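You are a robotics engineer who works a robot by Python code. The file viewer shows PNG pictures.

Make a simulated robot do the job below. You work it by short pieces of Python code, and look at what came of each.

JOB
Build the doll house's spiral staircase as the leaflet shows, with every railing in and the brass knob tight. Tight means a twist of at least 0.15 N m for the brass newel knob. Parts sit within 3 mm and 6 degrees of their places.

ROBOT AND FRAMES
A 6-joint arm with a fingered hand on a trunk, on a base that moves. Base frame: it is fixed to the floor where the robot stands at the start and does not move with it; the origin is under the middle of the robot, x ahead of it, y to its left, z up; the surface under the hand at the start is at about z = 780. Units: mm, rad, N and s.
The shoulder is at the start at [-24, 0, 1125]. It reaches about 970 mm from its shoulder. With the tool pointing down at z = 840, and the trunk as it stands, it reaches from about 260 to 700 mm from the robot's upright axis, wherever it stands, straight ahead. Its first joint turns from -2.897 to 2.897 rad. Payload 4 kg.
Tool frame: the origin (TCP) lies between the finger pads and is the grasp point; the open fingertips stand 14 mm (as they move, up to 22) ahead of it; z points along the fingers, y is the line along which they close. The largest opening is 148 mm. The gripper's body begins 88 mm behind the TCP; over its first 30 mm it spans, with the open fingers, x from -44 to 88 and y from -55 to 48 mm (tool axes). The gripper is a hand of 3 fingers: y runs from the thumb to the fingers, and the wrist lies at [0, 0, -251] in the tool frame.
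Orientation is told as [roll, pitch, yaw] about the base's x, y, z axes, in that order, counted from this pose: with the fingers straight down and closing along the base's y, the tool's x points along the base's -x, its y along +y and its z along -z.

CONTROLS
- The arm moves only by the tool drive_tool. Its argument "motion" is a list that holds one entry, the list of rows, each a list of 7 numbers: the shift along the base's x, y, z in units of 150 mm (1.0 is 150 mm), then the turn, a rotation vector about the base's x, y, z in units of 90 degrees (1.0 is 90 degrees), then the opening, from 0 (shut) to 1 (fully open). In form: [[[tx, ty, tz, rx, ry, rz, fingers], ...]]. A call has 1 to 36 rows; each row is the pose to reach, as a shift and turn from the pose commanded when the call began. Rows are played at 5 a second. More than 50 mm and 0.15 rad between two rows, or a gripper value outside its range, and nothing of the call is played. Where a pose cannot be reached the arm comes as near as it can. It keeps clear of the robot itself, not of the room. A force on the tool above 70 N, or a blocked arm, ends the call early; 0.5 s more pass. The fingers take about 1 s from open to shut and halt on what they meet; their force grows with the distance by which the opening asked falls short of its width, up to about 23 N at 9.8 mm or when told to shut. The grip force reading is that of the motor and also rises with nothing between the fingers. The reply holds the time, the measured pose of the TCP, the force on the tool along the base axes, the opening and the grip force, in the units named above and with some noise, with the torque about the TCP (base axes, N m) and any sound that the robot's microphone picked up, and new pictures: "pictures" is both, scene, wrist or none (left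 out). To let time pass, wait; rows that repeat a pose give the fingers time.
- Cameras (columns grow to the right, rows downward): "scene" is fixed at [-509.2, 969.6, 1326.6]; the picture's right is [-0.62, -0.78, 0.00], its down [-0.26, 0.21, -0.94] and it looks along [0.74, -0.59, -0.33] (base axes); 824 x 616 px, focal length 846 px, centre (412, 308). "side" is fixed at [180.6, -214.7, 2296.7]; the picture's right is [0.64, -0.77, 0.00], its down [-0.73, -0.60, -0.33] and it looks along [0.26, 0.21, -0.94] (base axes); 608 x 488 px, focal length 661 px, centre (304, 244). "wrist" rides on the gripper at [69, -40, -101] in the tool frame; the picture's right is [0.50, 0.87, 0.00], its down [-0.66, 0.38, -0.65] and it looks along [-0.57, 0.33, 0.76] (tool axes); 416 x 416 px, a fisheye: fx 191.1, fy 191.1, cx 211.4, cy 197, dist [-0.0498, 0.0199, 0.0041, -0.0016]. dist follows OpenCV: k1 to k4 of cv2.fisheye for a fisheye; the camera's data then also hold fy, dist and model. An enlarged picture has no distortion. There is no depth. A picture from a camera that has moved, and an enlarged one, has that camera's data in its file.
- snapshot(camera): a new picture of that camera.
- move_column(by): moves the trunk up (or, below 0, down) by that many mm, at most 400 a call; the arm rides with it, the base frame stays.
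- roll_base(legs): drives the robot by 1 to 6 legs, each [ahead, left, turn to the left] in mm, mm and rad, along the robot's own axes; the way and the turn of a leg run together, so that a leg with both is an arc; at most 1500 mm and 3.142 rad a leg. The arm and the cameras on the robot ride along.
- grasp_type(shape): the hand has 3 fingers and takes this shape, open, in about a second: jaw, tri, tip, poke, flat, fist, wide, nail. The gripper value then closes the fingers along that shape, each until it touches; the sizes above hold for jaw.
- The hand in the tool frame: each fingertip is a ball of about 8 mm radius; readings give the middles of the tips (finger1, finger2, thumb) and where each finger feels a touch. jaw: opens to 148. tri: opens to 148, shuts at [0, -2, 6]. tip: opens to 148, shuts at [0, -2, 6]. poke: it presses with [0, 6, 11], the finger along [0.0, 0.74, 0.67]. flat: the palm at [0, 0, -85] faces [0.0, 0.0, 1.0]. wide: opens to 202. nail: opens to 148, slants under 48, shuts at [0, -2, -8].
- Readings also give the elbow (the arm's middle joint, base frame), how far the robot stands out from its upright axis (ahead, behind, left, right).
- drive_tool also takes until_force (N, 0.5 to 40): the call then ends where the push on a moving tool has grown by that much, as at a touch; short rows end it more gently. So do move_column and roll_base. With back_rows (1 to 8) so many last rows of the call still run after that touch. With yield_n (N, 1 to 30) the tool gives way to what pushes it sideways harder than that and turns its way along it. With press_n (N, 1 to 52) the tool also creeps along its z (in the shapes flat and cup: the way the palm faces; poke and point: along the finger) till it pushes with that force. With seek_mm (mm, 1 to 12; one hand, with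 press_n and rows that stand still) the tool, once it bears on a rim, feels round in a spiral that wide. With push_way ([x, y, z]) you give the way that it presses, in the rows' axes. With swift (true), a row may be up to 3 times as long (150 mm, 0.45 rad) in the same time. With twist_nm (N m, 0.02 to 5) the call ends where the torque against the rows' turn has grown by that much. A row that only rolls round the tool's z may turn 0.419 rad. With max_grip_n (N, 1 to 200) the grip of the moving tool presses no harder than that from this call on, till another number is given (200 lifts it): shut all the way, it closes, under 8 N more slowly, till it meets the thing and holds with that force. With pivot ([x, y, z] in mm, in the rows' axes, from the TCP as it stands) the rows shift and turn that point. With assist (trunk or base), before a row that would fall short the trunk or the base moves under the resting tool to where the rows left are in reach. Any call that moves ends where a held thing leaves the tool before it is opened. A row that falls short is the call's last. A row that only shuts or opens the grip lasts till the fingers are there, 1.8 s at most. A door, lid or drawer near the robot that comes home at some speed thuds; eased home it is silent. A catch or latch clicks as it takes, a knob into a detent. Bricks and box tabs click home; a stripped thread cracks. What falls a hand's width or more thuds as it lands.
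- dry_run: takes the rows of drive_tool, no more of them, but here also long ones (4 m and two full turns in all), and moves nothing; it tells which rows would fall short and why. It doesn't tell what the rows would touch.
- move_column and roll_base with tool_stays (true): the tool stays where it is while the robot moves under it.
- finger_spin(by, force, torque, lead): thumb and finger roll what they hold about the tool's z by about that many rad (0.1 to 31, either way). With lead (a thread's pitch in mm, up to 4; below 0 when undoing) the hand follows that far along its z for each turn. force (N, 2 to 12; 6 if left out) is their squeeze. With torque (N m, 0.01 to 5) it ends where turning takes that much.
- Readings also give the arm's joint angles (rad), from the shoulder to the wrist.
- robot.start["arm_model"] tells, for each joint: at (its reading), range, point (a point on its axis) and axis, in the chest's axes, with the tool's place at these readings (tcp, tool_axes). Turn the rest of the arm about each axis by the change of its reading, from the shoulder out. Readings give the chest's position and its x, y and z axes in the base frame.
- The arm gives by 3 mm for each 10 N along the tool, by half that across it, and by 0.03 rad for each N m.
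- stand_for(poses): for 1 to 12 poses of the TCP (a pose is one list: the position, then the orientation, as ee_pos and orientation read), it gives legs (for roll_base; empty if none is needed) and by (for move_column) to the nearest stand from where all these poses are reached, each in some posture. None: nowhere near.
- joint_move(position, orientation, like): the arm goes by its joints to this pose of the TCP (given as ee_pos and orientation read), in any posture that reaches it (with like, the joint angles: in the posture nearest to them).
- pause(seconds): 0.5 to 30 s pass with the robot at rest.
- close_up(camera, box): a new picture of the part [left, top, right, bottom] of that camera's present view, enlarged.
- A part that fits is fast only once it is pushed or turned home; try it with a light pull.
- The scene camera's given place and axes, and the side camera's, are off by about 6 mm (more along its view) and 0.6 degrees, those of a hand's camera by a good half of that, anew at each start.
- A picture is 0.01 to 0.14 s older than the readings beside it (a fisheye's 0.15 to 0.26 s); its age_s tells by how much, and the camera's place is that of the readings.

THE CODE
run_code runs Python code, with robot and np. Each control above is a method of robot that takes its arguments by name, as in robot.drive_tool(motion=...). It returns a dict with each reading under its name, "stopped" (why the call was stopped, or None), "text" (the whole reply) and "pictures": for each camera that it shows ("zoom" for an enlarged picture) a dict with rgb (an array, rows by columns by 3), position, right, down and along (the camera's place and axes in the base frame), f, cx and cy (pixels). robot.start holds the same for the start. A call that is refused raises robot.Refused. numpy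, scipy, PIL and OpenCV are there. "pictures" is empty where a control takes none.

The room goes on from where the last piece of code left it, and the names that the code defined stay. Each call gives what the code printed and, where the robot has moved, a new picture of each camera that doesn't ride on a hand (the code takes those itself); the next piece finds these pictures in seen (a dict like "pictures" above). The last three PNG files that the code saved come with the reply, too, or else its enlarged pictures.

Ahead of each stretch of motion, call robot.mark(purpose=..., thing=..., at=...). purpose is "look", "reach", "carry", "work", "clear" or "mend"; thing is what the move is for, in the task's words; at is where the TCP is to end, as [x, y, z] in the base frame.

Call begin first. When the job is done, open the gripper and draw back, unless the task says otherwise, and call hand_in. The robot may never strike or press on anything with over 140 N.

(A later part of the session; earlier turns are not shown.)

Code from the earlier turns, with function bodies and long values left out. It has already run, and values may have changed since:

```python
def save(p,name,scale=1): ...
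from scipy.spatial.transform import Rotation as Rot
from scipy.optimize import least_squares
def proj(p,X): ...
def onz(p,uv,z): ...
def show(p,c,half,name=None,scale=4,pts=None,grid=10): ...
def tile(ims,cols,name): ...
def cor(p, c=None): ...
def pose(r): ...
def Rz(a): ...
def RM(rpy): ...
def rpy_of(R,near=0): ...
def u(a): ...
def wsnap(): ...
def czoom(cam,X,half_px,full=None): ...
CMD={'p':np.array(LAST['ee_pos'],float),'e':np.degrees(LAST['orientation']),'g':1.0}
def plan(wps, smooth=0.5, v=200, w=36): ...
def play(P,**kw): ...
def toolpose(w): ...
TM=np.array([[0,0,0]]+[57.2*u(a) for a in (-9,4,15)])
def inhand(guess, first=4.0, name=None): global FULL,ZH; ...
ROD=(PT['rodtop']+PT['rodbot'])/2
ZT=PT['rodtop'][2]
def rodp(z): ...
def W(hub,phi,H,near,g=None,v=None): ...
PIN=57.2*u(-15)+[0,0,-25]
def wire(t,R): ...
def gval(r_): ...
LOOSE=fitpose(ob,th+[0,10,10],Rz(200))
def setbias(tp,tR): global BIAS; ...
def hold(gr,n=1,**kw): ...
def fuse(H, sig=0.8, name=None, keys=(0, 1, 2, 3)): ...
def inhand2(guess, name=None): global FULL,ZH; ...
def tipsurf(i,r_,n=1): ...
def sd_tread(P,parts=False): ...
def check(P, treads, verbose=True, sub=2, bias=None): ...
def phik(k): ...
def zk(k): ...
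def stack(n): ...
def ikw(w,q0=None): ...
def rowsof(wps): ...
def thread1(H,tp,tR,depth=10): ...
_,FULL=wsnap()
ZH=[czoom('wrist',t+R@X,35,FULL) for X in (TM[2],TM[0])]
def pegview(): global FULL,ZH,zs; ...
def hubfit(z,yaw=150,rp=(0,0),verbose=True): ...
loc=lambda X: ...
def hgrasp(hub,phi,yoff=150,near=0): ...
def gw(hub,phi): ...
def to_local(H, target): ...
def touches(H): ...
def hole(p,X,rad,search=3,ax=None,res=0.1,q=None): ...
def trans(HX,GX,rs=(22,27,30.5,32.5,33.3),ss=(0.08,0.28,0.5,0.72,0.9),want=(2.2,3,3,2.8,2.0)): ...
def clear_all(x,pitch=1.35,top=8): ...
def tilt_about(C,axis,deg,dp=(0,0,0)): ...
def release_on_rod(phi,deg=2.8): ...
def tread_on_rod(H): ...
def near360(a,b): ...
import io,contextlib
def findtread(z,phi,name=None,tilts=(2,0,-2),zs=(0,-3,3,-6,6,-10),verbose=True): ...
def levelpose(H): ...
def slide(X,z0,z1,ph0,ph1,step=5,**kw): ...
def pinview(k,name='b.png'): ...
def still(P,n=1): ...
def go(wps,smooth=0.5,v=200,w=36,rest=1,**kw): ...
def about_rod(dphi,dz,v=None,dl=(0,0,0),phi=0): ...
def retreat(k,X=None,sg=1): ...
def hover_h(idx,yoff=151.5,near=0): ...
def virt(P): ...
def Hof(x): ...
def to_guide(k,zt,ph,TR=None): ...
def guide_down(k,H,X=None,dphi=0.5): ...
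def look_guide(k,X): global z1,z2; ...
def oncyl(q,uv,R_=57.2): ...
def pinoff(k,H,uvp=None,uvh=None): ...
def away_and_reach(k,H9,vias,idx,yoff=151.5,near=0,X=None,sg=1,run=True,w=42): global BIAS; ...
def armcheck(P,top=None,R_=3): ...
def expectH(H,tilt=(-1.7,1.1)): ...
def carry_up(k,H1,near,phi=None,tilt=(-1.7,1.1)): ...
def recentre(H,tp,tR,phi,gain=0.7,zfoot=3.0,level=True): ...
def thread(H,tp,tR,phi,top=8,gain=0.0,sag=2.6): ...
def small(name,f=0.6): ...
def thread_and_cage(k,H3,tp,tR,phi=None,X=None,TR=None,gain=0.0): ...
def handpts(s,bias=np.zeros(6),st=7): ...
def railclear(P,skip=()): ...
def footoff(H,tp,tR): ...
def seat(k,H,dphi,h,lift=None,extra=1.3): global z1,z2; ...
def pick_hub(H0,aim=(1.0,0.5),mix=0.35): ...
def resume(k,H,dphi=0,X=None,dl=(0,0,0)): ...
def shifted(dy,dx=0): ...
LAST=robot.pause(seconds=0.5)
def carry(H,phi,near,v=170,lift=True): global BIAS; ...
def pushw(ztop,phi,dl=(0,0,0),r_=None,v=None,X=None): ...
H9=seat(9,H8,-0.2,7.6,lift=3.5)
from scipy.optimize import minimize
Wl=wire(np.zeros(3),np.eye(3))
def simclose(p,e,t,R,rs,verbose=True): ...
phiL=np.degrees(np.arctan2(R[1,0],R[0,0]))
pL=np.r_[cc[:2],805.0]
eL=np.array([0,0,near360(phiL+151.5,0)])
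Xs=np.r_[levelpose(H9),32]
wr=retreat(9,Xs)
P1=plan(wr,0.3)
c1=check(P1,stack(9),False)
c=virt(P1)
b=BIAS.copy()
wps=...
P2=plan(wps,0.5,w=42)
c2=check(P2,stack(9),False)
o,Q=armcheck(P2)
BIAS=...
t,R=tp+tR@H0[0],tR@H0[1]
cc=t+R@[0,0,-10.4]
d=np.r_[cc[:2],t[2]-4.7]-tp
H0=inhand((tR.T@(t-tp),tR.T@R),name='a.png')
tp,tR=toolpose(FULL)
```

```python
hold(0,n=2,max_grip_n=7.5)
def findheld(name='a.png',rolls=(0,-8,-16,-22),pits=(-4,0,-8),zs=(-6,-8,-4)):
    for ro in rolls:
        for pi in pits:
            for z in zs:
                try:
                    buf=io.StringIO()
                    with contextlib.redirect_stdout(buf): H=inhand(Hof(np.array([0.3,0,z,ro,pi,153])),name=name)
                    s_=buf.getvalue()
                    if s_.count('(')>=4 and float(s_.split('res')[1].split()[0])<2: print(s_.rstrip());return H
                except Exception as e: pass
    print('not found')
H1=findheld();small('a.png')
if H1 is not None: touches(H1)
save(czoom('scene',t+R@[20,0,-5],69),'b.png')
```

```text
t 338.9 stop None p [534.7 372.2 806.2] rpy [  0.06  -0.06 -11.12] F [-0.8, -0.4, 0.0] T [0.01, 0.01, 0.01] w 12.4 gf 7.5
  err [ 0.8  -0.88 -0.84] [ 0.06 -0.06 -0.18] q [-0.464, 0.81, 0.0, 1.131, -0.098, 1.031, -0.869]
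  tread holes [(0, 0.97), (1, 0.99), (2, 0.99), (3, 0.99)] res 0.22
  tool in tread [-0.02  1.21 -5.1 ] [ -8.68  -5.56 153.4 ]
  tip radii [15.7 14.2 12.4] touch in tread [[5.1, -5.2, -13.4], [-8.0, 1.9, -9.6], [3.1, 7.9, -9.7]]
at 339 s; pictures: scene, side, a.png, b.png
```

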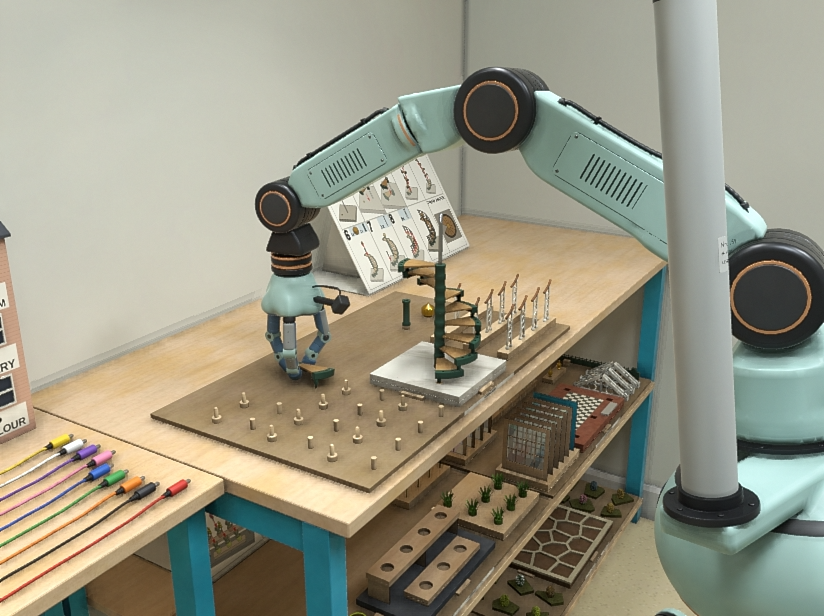

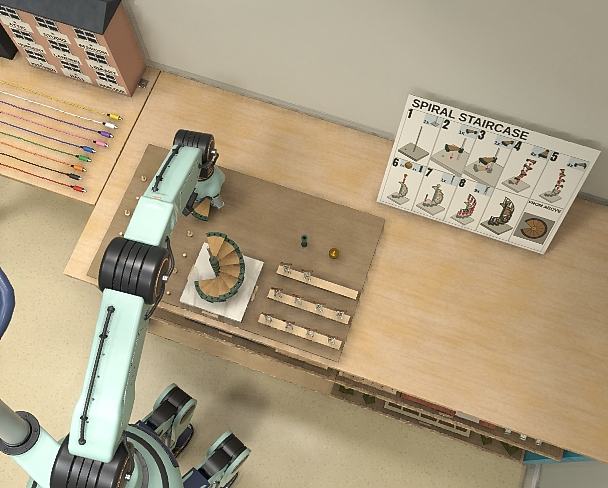

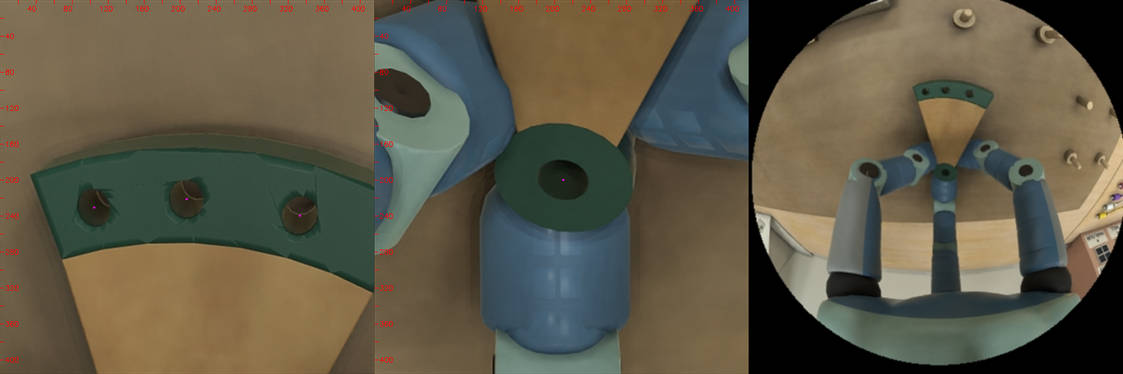

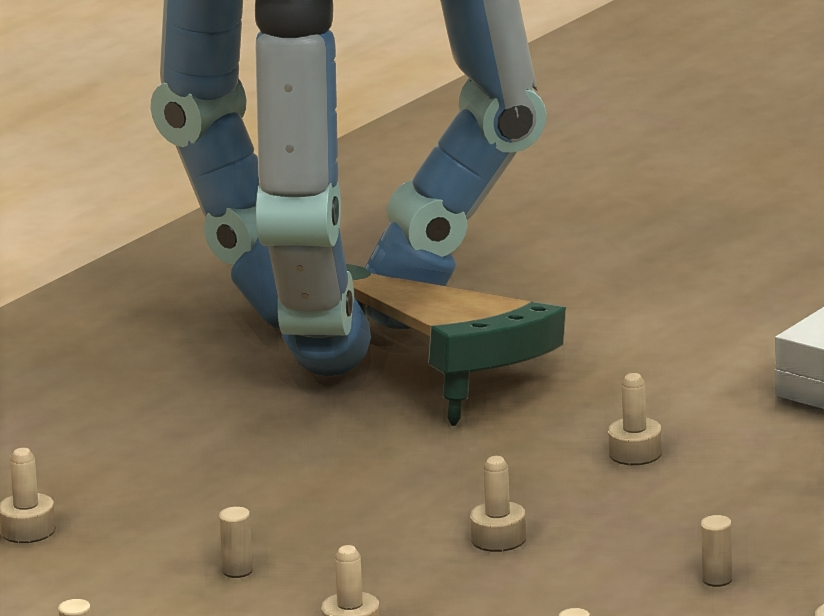

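```python
robot.mark(purpose='carry',thing='tenth tread',at=rodp(ZT-14).tolist())
go([(CMD['p']+[0,0,1],None,0,3),(CMD['p']+[0,0,8],None,0,12),(CMD['p']+[0,0,18],None,0,30)],0.2,max_grip_n=10)
H1=findheld();small('a.png')
if H1 is not None: touches(H1)
```

```text
t 340.9 stop None p [534.4 372.6 824.7] rpy [  0.06  -0.06 -11.12] F [-0.3, 0.1, -0.8] T [0.0, 0.02, 0.0] w 13.3 gf 9.8
  err [ 0.5  -0.48 -0.34] [ 0.06 -0.06 -0.18] q [-0.466, 0.787, 0.0, 1.127, -0.098, 1.059, -0.871]
  tread holes [(0, 0.98), (1, 0.98), (2, 0.99), (3, 0.99)] res 0.08
  tool in tread [ 0.1   1.58 -5.41] [ -6.64  -4.63 153.23]
  tip radii [15.7 14.2 12.4] touch in tread [[4.8, -5.1, -13.0], [-8.1, 1.3, -10.5], [3.1, 7.8, -8.5]]
at 341 s; pictures: scene, side, a.png
```

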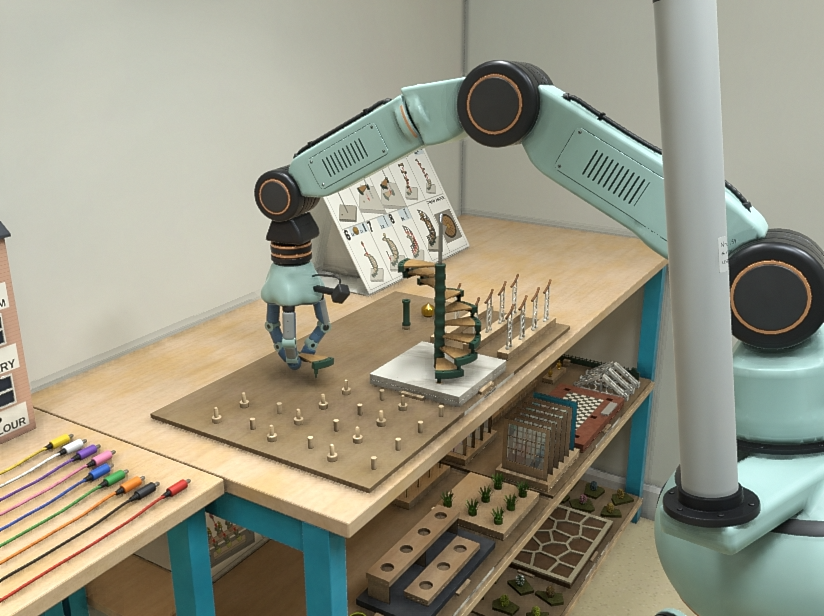

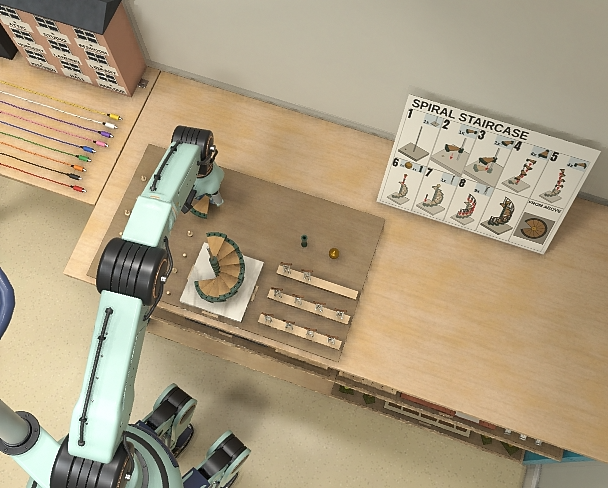

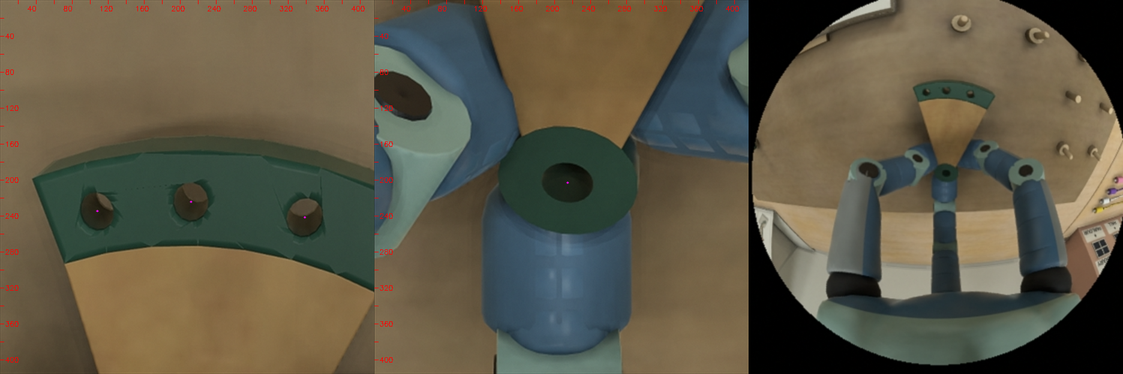

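```python
He=Hof(np.array([0.2,1.4,-6.0,-3.5,-2.3,153.2]));P=carry(He,phik(10),-142,lift=False)
def carry2(H,phi,near,v=170):
    w2=W(rodp(ZT+18+7),phi,H,near,0,50);w1=W(rodp(ZT+18+27),phi,H,near,0)
    p=CMD['p'];e=CMD['e'];d=(p-w1[0])*[1,1,0];de=w1[1]-e
    return plan([(p+[0,0,35],e+de*0.08,0,90),(w1[0]+d*0.62+[0,0,-55],e+de*0.55,0),(w1[0]+d/np.linalg.norm(d)*42+[0,0,2],e+de*0.86,0),w1,w2],0.5,v=v,w=41)
P=carry2(He,phik(10),-142);c=check(P,stack(9));o,Q=armcheck(P)
Qw=[wire(s[:3]+RM(s[3:6])@He[0],RM(s[3:6])@He[1]) for s in P]
print([round(float(min(sd_tread((q-rodp(z))@Rz(ph)).min() for z,ph in stack(9)))) for q in Qw])
if c[:,1].min()>15 and o[:,0].min()>20:
    play(still(P));H3=findheld(rolls=(-3,0,-6),pits=(-2,0,-4));touches(H3);tp,tR=fuse(H3,name='b.png');setbias(tp,tR);print(footoff(H3,tp,tR));small('a.png');small('b.png')
```

```text
21 hand-rod [50. 37. 27. 21. 17. 10.  5.  3.] tread-rod [61, 47, 35, 27, 22, 16, 12, 10]
  rod [125.4 127.9 132.2 136.7 140.1 137.1 127.4 118.1 109.7 102.3  95.9  90.   81.1  63.3  48.6  36.4  27.2  21.3  17.6  10.5   5.6   3.8]
  tread [75.5 77.4 82.4 89.8 89.9 78.1 69.4 67.4 69.4 71.4 70.7 71.7 73.  75.5 83.1 92.4 98.7 99.  95.3 87.9 82.2 80.2]
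  base min 4.2
  arm-rod 70.0 ik res 0.0 q min [-0.47  0.07  0.    1.12 -0.11  1.07 -0.86] max [-0.28  0.78  0.    1.61 -0.01  1.43  1.18]
[123, 120, 116, 110, 104, 102, 96, 93, 88, 81, 78, 76, 76, 81, 91, 100, 101, 97, 92, 84, 79, 77]
t 345.9 stop None p [ 390.9  208.4 1064.8] rpy [  -3.5    -2.41 -141.75] F [0.8, -0.2, -0.3] T [0.01, 0.0, 0.01] w 12.8 gf 10.0
  err [-0.99 -0.93 -0.8 ] [ 0.   -0.11 -0.25] q [-0.281, 0.068, 0.0, 1.614, -0.012, 1.339, 1.183]
  tread holes [(0, 0.99), (1, 0.98), (2, 0.98), (3, 0.98)] res 0.93
  tool in tread [ 0.21  1.69 -5.2 ] [ -8.28  -3.87 153.79]
  tip radii [14.9 13.7 12.4] touch in tread [[4.8, -6.5, -12.8], [-8.2, 1.3, -10.5], [2.2, 7.7, -8.0]]
  fuse [('scene', 1, 0.9), ('scene', 2, 0.9), ('scene', 3, 0.91)] x [0.2  0.06 0.62 0.07 0.12 0.08] res 1.7
  hub-rod [-1.04  0.12] z 1070.16 foot-rod [ 0.23 -0.76] tread rpy [-4.85  0.83 64.88]
[ 0.23 -0.76]
at 346 s; pictures: scene, side, a.png, b.png
```

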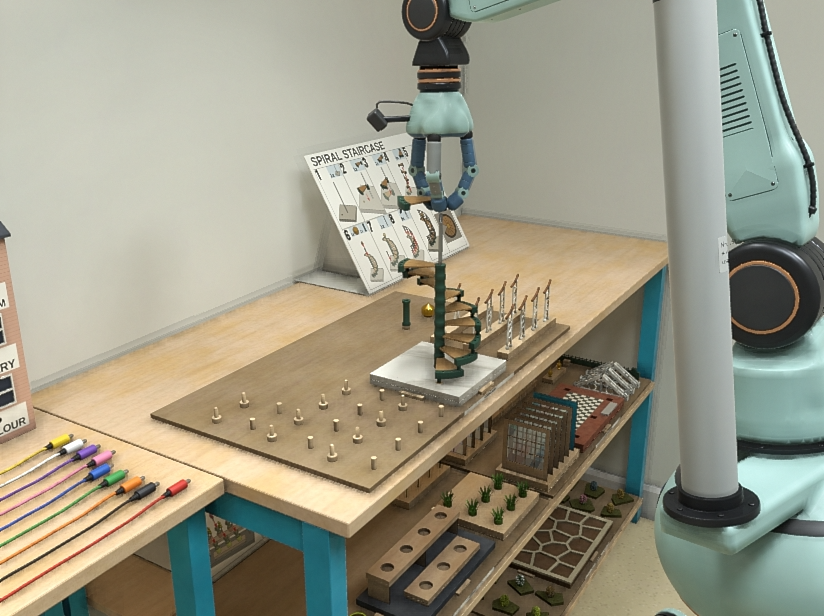

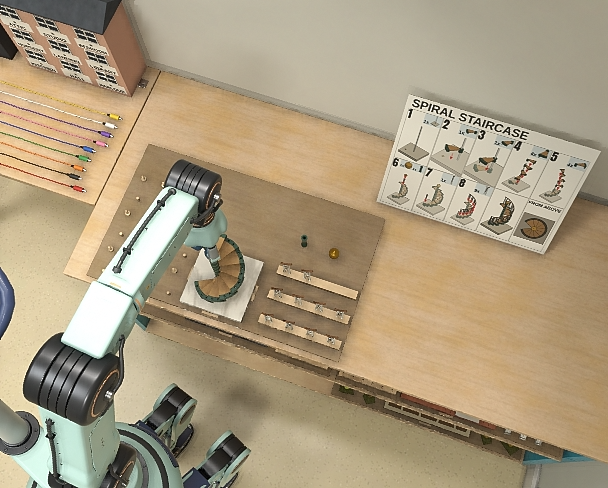

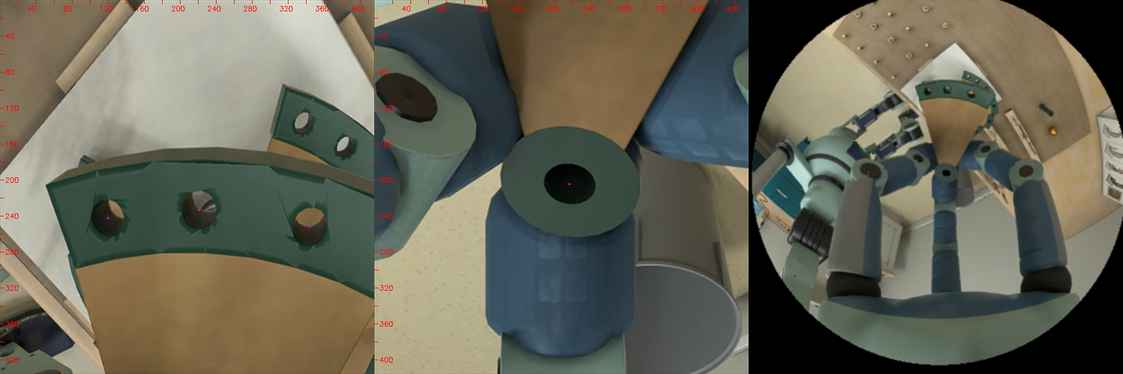

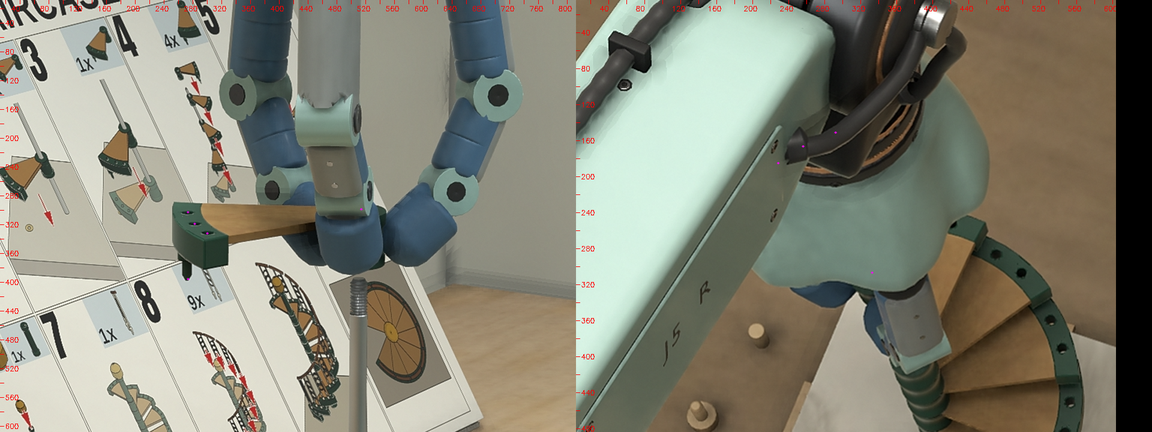

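```python
th=tp+tR@H3[0];Rh=tR@H3[1];zs=czoom('scene',th+Rh@[25,0,0],69);q=cor(zs)
Wp=np.r_[wire(th,Rh),[rodp(ZT)+3*u(a) for a in range(0,360,30)]]
tile([show(zs,(440,350),(190,110),None,4.5,proj(q,Wp),10)],1,'a.png')
tile([show(ZH[0],(208,208),208,None,2,proj(cor(ZH[0]),wire(*[x for x in (toolpose(FULL)[0]+toolpose(FULL)[1]@H3[0],toolpose(FULL)[1]@H3[1])])),20),show(ZH[1],(208,208),208,None,2,proj(cor(ZH[1]),wire(*[x for x in (toolpose(FULL)[0]+toolpose(FULL)[1]@H3[0],toolpose(FULL)[1]@H3[1])])),20)],2,'b.png')
```

```text
at 346 s; pictures: a.png, b.png
```

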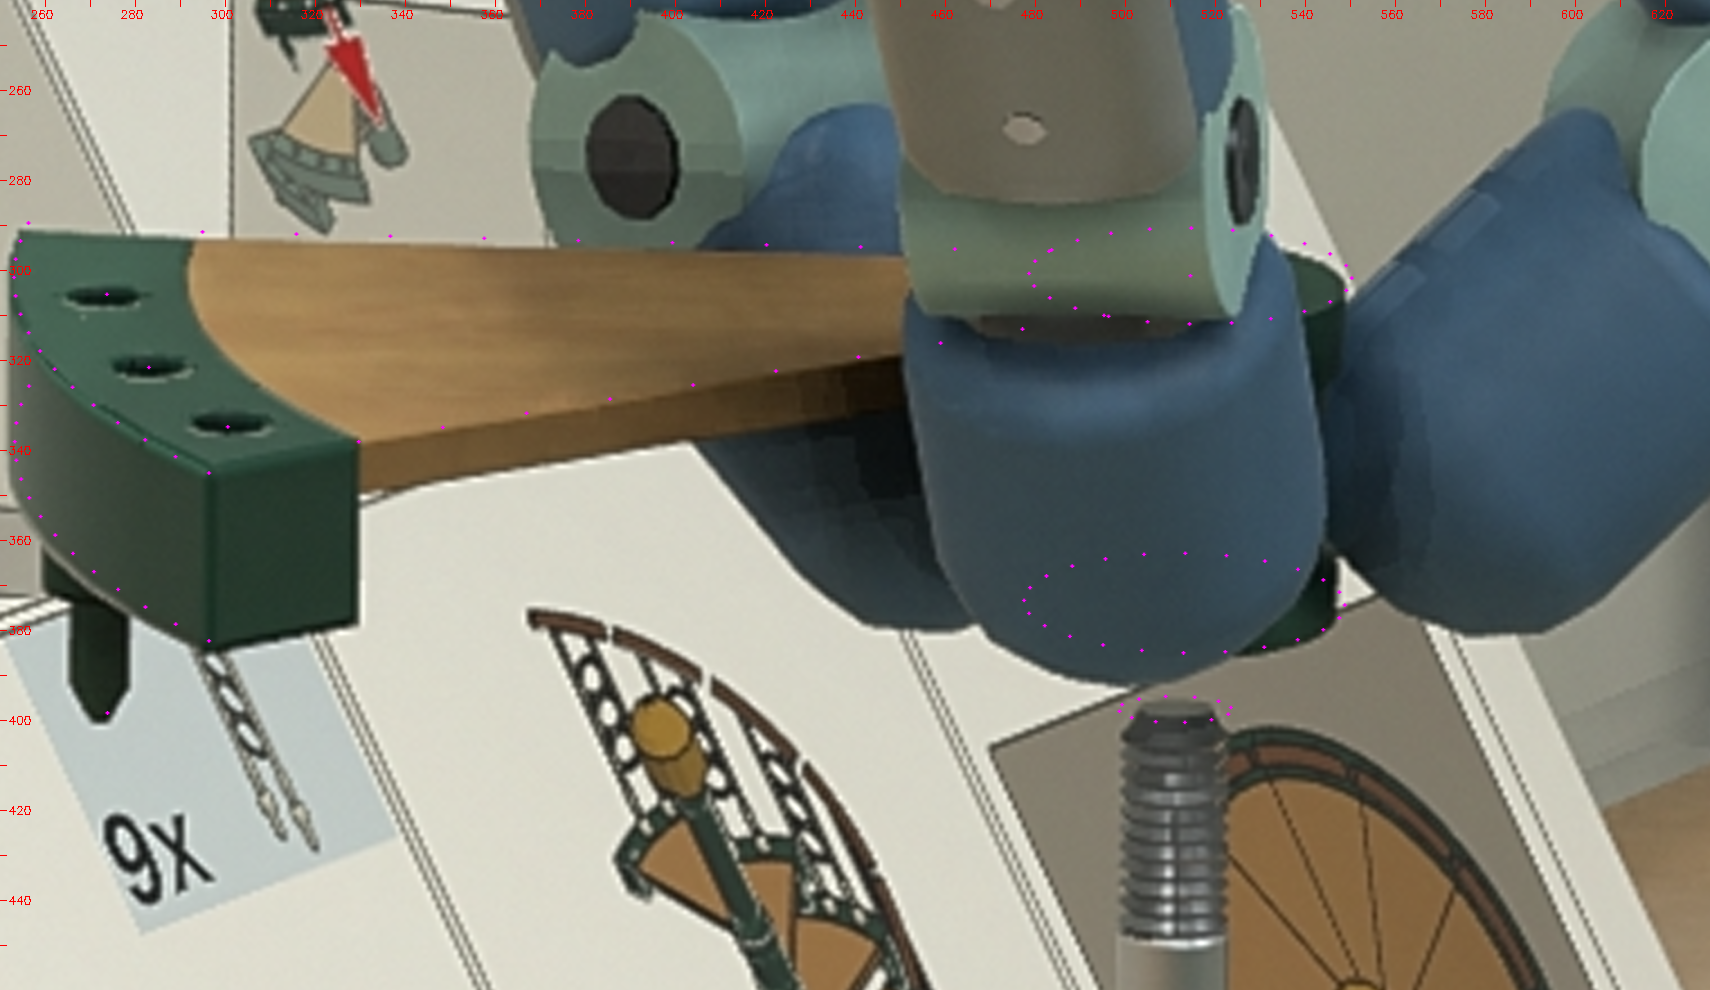

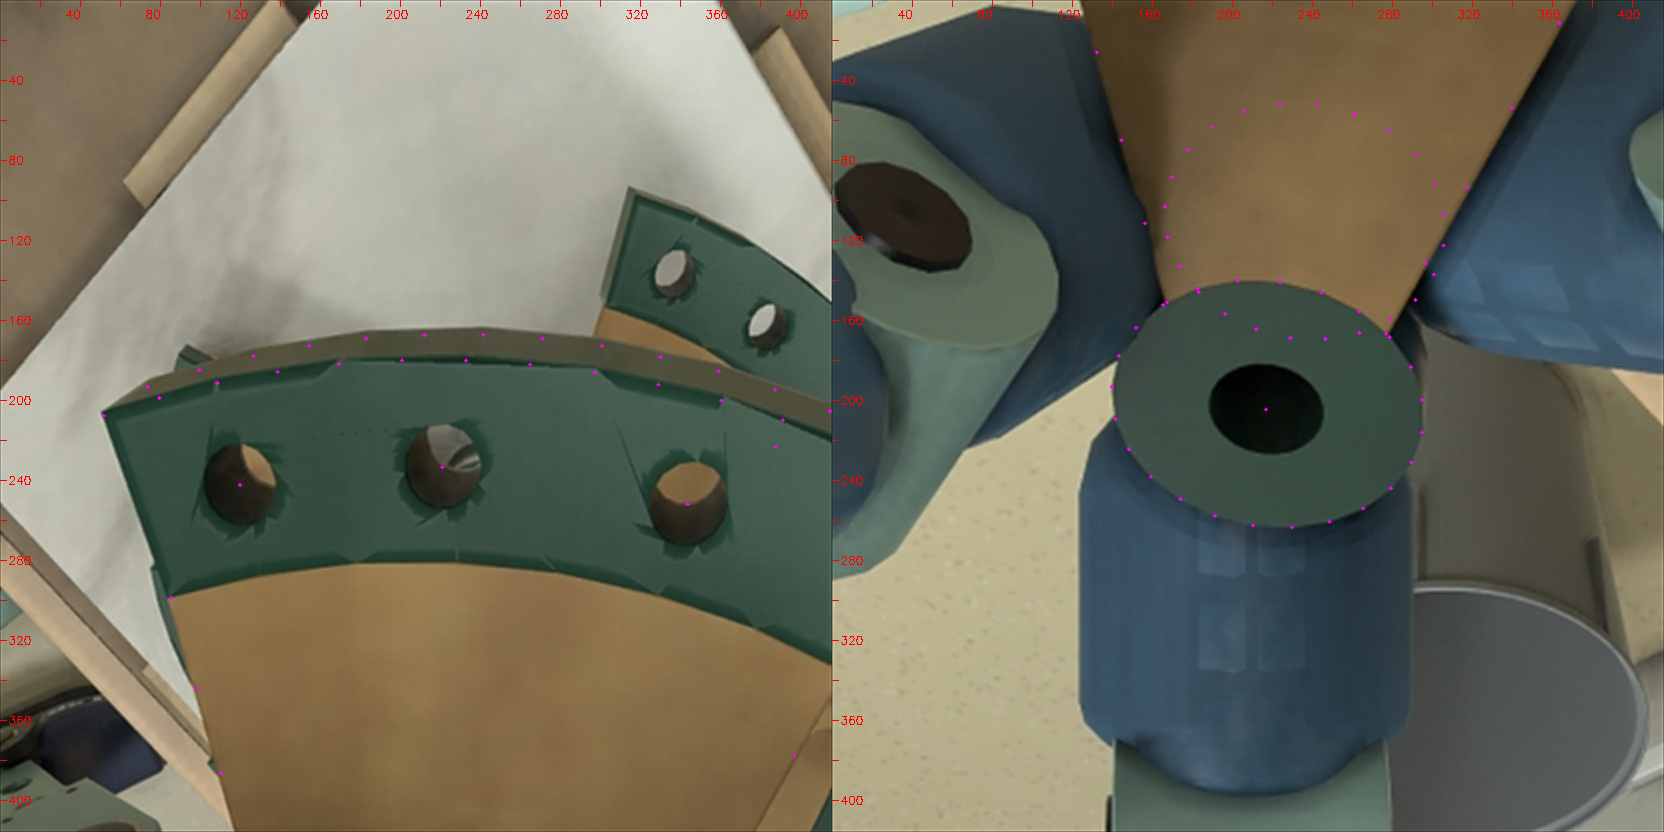

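```python
DR=Rot.from_euler('x',0.7,degrees=True).as_matrix()
Hc=(H3[0],H3[1]@DR)
H3,tp,tR=recentre(Hc,tp,tR,phik(10),gain=0.7,zfoot=2.6,level=True);touches(H3);print(footoff(H3,tp,tR))
th=tp+tR@H3[0];Rh=tR@H3[1];zs=czoom('scene',th+Rh@[25,0,0],69);q=cor(zs)
Wp=np.r_[wire(th,Rh),[rodp(ZT)+3*u(a) for a in range(0,360,30)]]
tile([show(zs,(440,350),(190,110),None,4.5,proj(q,Wp),10)],1,'b.png');small('a.png')
```

```text
t 346.9 stop None p [ 393.   209.6 1063. ] rpy [  -7.56   -3.27 -140.95] F [-0.2, -0.5, 0.5] T [-0.01, -0.01, 0.01] w 12.9 gf 10.1
  err [0.38 0.37 0.25] [ 0.03  0.13 -0.04] q [-0.244, 0.103, 0.0, 1.58, 0.051, 1.384, 1.126]
  tread holes [(0, 0.99), (1, 0.98), (2, 0.98), (3, 0.94)] res 0.13
  tool in tread [ 0.04  1.65 -5.47] [ -5.4   -2.82 152.61]
  fuse [] x [0. 0. 0. 0. 0. 0.] res None
  hub-rod [1.76 0.39] z 1067.66 foot-rod [1.24 0.82] tread rpy [ 2.08 -0.57 66.35]
  tip radii [14.9 13.7 12.4] touch in tread [[4.8, -6.6, -12.3], [-8.5, 1.1, -11.5], [2.7, 7.0, -9.2]]
[1.24 0.82]
at 347 s; pictures: scene, side, b.png, a.png
```

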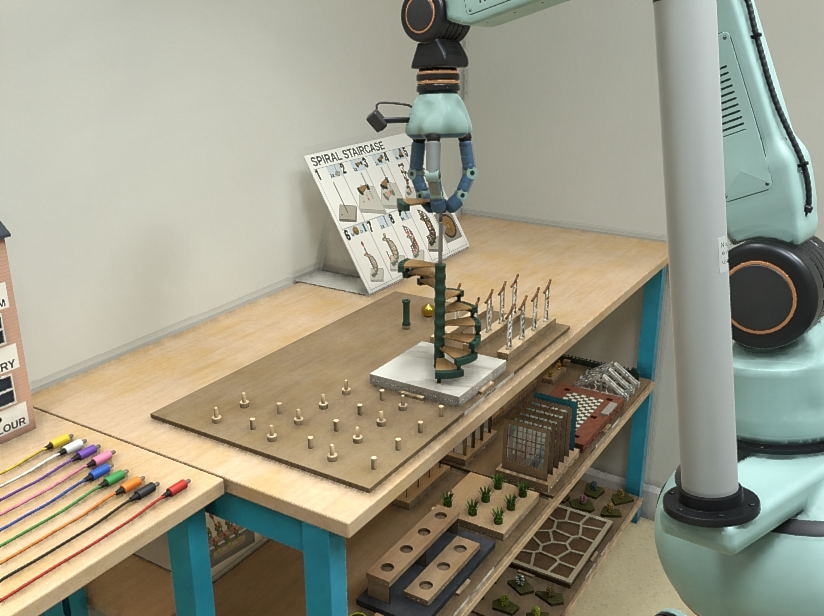

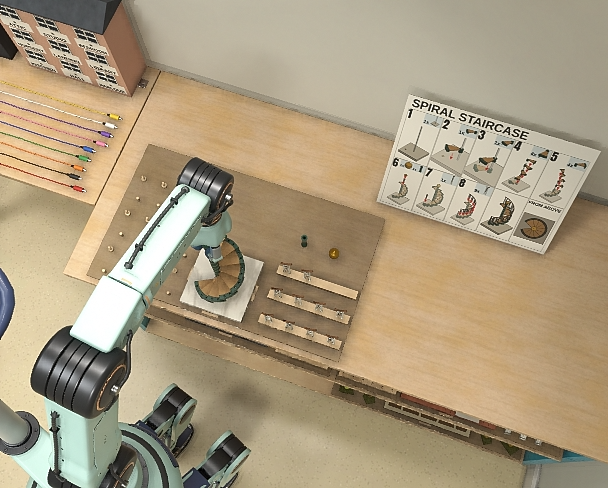

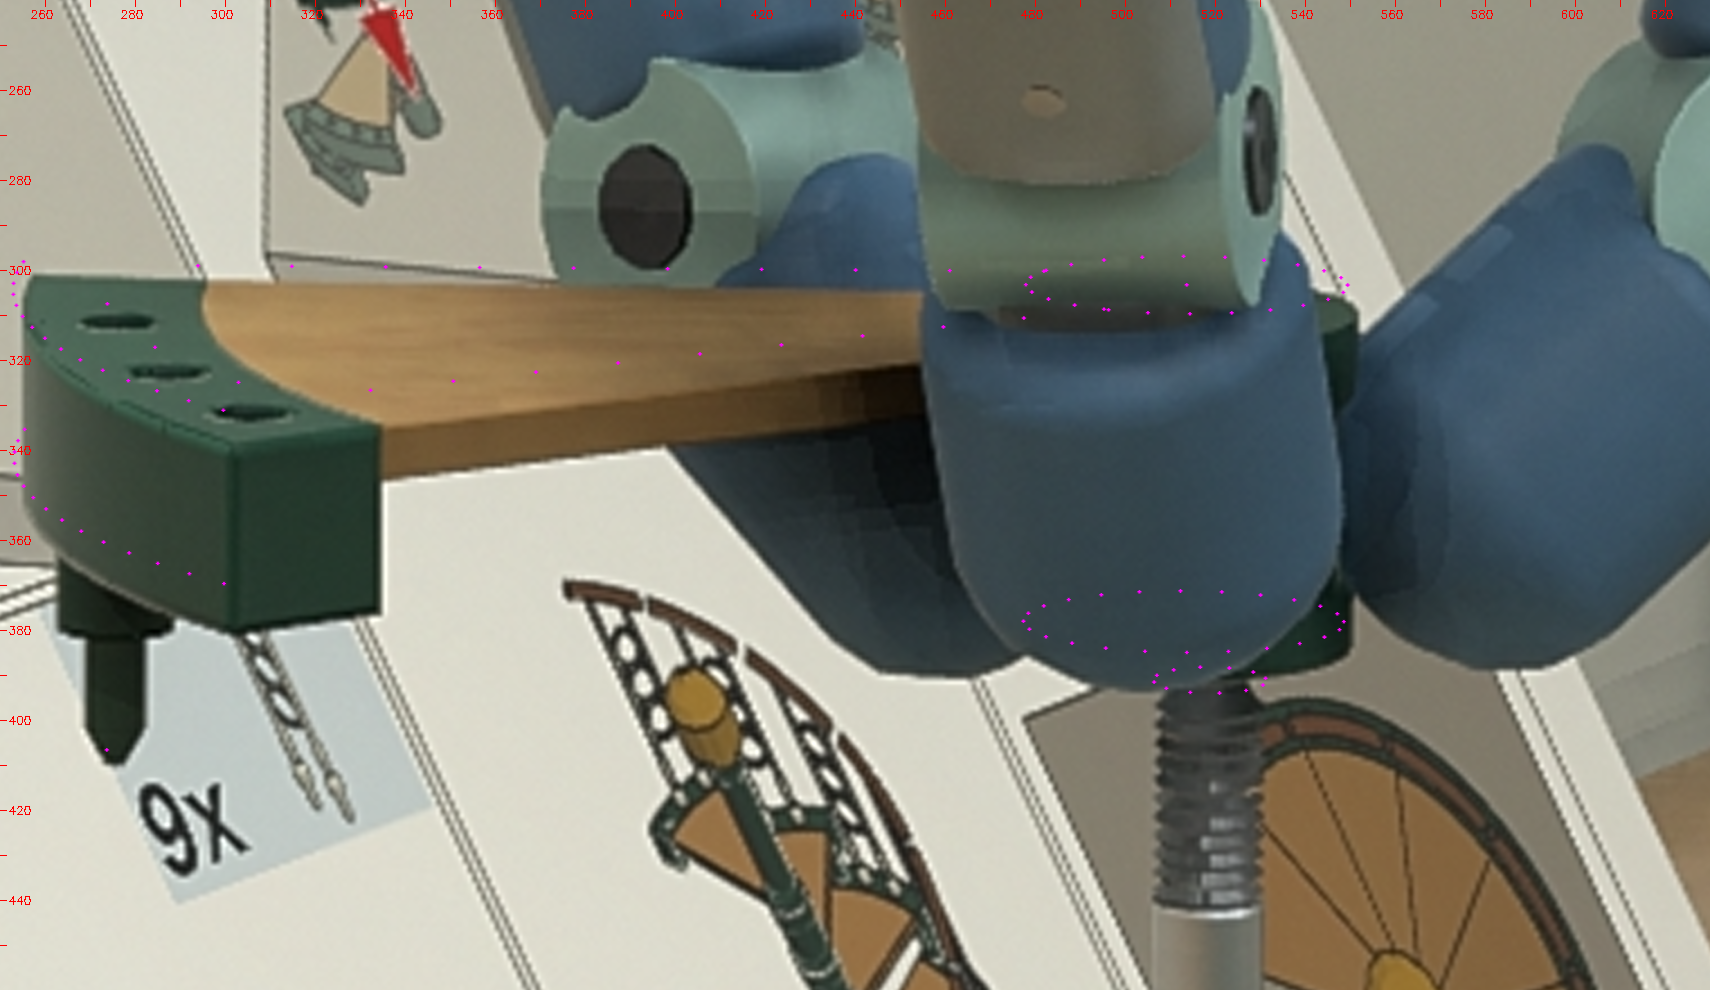

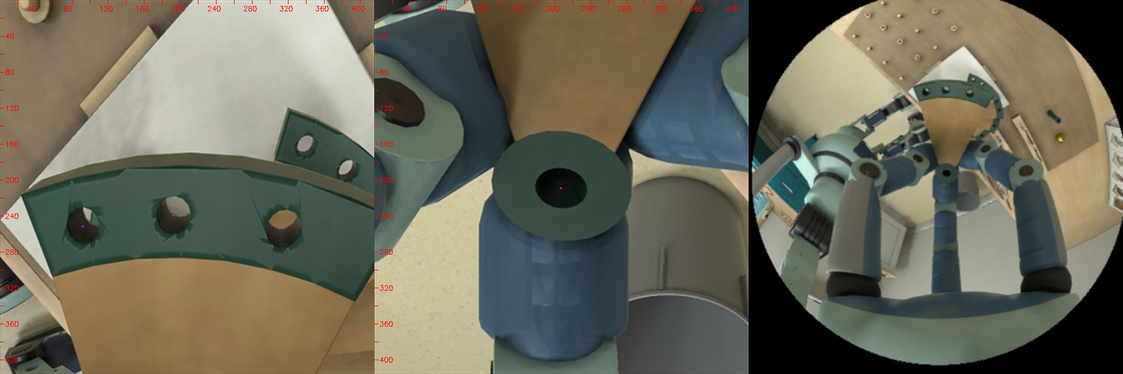

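```python
tpw,tRw=toolpose(FULL);pe,Re=pose(LAST);print(tpw-pe,tp-pe)
Xh=[rodp(zk(9)+0.3)+Rz(phik(9)-0.5)@TM[j] for j in (1,2)]
z9=czoom('wrist',(Xh[0]+Xh[1])/2,35,FULL);q9=cor(z9);tp9,tR9=toolpose(z9);print(tp9-tpw)
for X in Xh:
    h=hole(z9,X,1.95,3,q=q9)
    if h is not None: print(h[0],h[2],'seen - known',onz(q9,h[0],X[2])-X)
ob=[(zs,(276.5,311),TM[1]),(zs,(287.5,322.5),TM[2]),(zs,(305.5,331.5),TM[3]),(zs,(275.7,409.5),PIN)]
q=cor(zs)
def f(x):
    Rr=Rh@Rot.from_rotvec(np.radians(x[3:])).as_matrix();t_=th+x[:3]
    r_=[(proj(q,t_+Rr@X)-uv)/0.5 for _,uv,X in ob]
    r_.append([(proj(q,np.array([t_+Rr@(8.45*u(a)+[0,0,z]) for a in range(0,360,5)]))[:,0].max()-xx)/0.5 for z,xx in ((-1,551.5),(-17,551))])
    return np.r_[np.concatenate(r_),x/[.8,.8,1.5,2,.7,.7]]
s_=least_squares(f,np.zeros(6));x=s_.x;Rr=Rh@Rot.from_rotvec(np.radians(x[3:])).as_matrix();t_=th+x[:3]
print(s_.fun.round(1),x,'foot',t_-18*Rr[:,2]-rodp(ZT),Rot.from_matrix(Rr).as_euler('xyz',degrees=True))
tile([show(z9,(208,208),208,None,2,proj(q9,np.array(Xh)),20)],1,'a.png')
```

```text
[ 0.37  0.37 -1.48] [ 0.19  0.18 -0.74]
[0. 0. 0.]
[199.3  261.82] 0.5305253 seen - known [1.18 1.01 0.  ]
[159.99 225.15] 0.7206093 seen - known [0.94 0.68 0.  ]
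[-0.1  0.7 -0.7 -0.1  0.5 -0.2  0.4 -0.4  0.5 -0.7 -0.6 -0.5 -0.6 -0.7  0.2  0.1] [-0.5  -0.38 -0.96 -1.41  0.14  0.06] foot [1.13 0.22 2.1 ] [ 0.66 -0.43 66.41]
at 347 s; pictures: a.png
```

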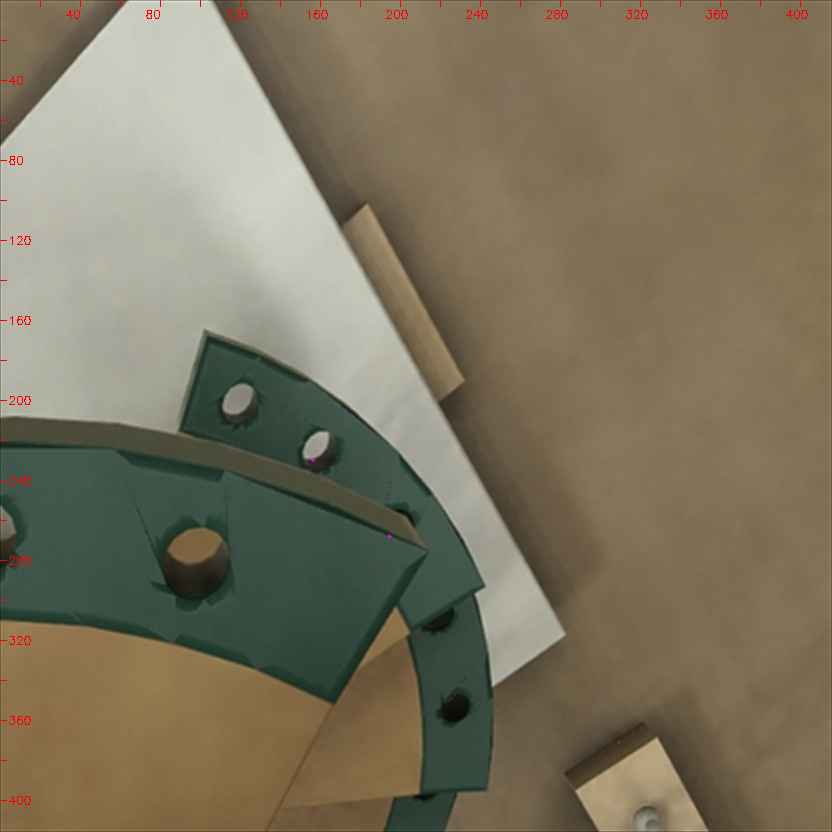

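```python
H3=(tR.T@(t_-tp),tR.T@Rr);phi=phik(10)
foot=t_-18*Rr[:,2];d=np.array([-1.15,-0.2,0]);h=foot[2]-ZT;p=CMD['p'].copy();e=CMD['e'].copy()
# once the bore is on the rod the hand comes upright by half and lets the rim sag
Q=Rot.from_rotvec(np.radians(2.8)*u(phi+90)).as_matrix()
p2=p+[0,0,0];e2=rpy_of(Q@RM(e),e[2])
wps=[(p+d-[0,0,0.7],e,0,5),(p+d-[0,0,h+4],e,0,14),(p+d-[0,0,h+18+2],e,0,24),(p2+d-[0,0,h+18+8],e2,0,16)]
r=go(wps,0.2,until_force=5.5,rest=1)
H4=inhand2(H3,name='a.png');touches(H4);tp,tR=toolpose(FULL);print('hub',tp+tR@H4[0]-np.r_[ROD[:2],ZT],Rot.from_matrix(tR@H4[1]).as_euler('xyz',degrees=True));small('a.png')
save(czoom('scene',rodp(ZT-15),69),'b.png')
```

```text
t 348.6 stop stopped in row 6: the force on the tool changed by as much as was asked; the commanded pose now lies on the row's line, as far along as the tool got p [ 391.8  208.3 1057.1] rpy [  -7.45   -3.27 -141.06] F [1.2, -0.9, 0.0] T [-0.02, 0.0, 0.04] w 12.9 gf 10.2
t: 348.6
ee_pos: [391.8, 208.3, 1057.1]
orientation: [-0.13, -0.057, -2.462]
force: [1.2, -0.9, 0.0]
torque: [-0.02, 0.0, 0.04]
grip_width: 12.9
gripper_force: 10.2
shape: jaw
fingertips: [[12.6, 7.8, 5.1], [-12.0, 6.7, 4.7], [-0.1, -12.4, 4.6]]
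touch: [[8.5, 6.6, 5.9], [-6.7, 5.4, 4.2], [-0.5, -6.5, 4.1]]
joint angles: [-0.244, 0.103, 0.0, 1.595, 0.051, 1.368, 1.126]
elbow: [91.0, 107.0, 1375.7]

  feats [1, 2, 3, 0] res 0.51 tool in tread [ 0.09  1.35 -5.67] [ -7.55  -2.68 153.16]
  tip radii [14.8 13.7 12.4] touch in tread [[4.8, -7.5, -12.8], [-8.3, 0.2, -10.2], [2.7, 7.9, -8.9]]
hub [-0.15  0.5  15.37] [ 0.31  0.53 65.79]
at 349 s; pictures: scene, side, a.png, b.png
```

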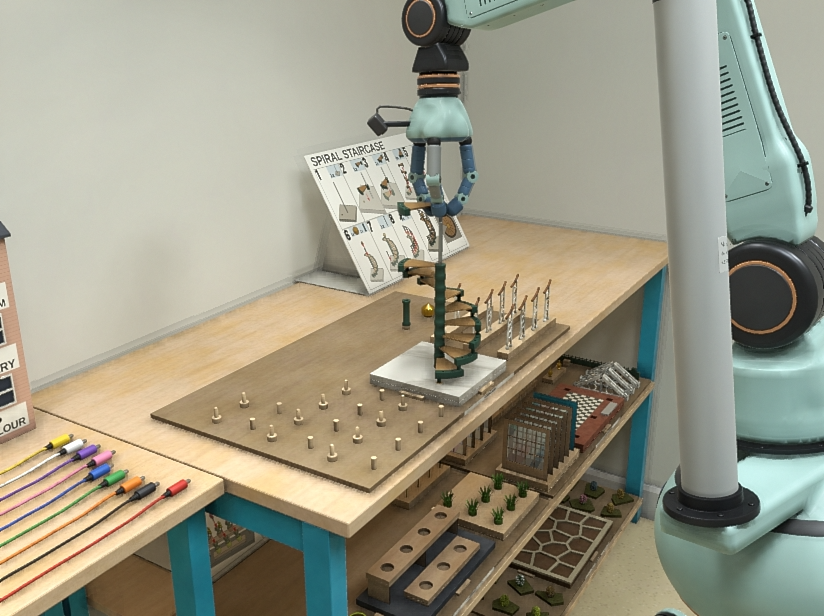

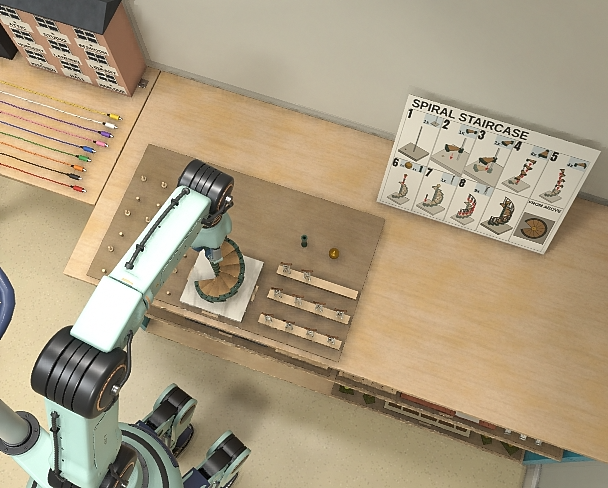

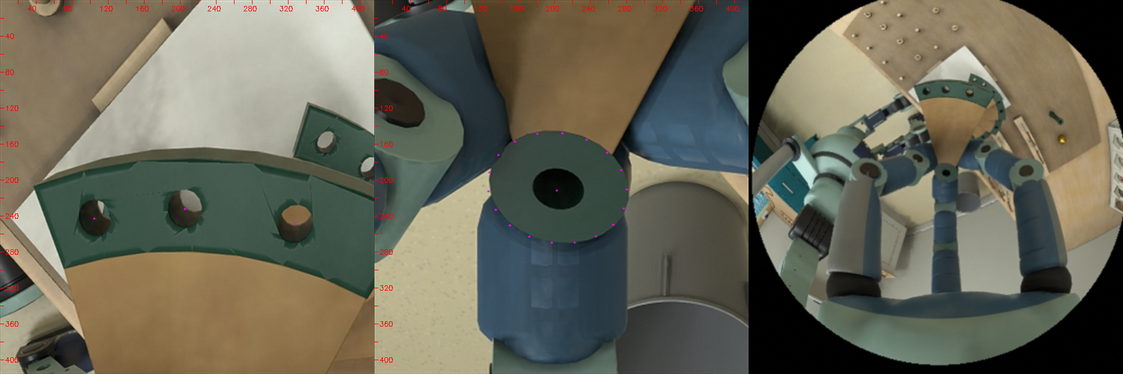

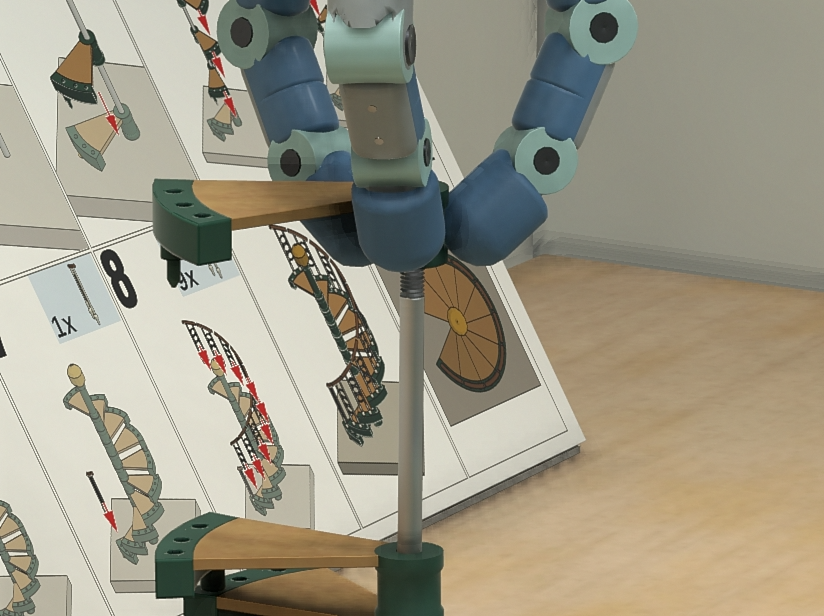

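```python
p=CMD['p'].copy();e=CMD['e'].copy();print(p,e)
Q=Rot.from_rotvec(np.radians(2.3)*u(phi+90)).as_matrix();e2=rpy_of(Q@RM(e),e[2])
r=go([(p-[0,0,5],e,0,12),(p-[0,0,17],e,0,24),(p-[0,0,23],e2,0,16)],0.2,until_force=6,rest=1)
H4=inhand2(H4,name='a.png');touches(H4);tp,tR=toolpose(FULL);print('hub',tp+tR@H4[0]-np.r_[ROD[:2],ZT],Rot.from_matrix(tR@H4[1]).as_euler('xyz',degrees=True));small('a.png')
save(czoom('scene',rodp(ZT-15),69),'b.png')
```

```text
[ 391.8  208.3 1057.1] [  -7.45   -3.27 -141.06]
t 350.5 stop None p [ 391.9  208.6 1034.3] rpy [  -6.59   -5.44 -141.18] F [2.1, 1.2, 0.2] T [0.01, 0.0, 0.01] w 12.6 gf 9.8
  err [0.1 0.3 0.2] [-0.17 -0.12 -0.04] q [-0.258, 0.134, 0.0, 1.618, 0.019, 1.339, 1.15]
  feats [1, 2, 3, 0] res 0.53 tool in tread [ 0.36  1.63 -5.88] [ -6.    -2.62 153.33]
  tip radii [16.1 15.2 12.4] touch in tread [[5.1, -6.5, -13.3], [-7.9, 0.6, -11.2], [3.7, 7.5, -11.1]]
hub [ 0.67  0.99 -7.69] [ 1.73  2.28 65.55]
at 351 s; pictures: scene, side, a.png, b.png
```

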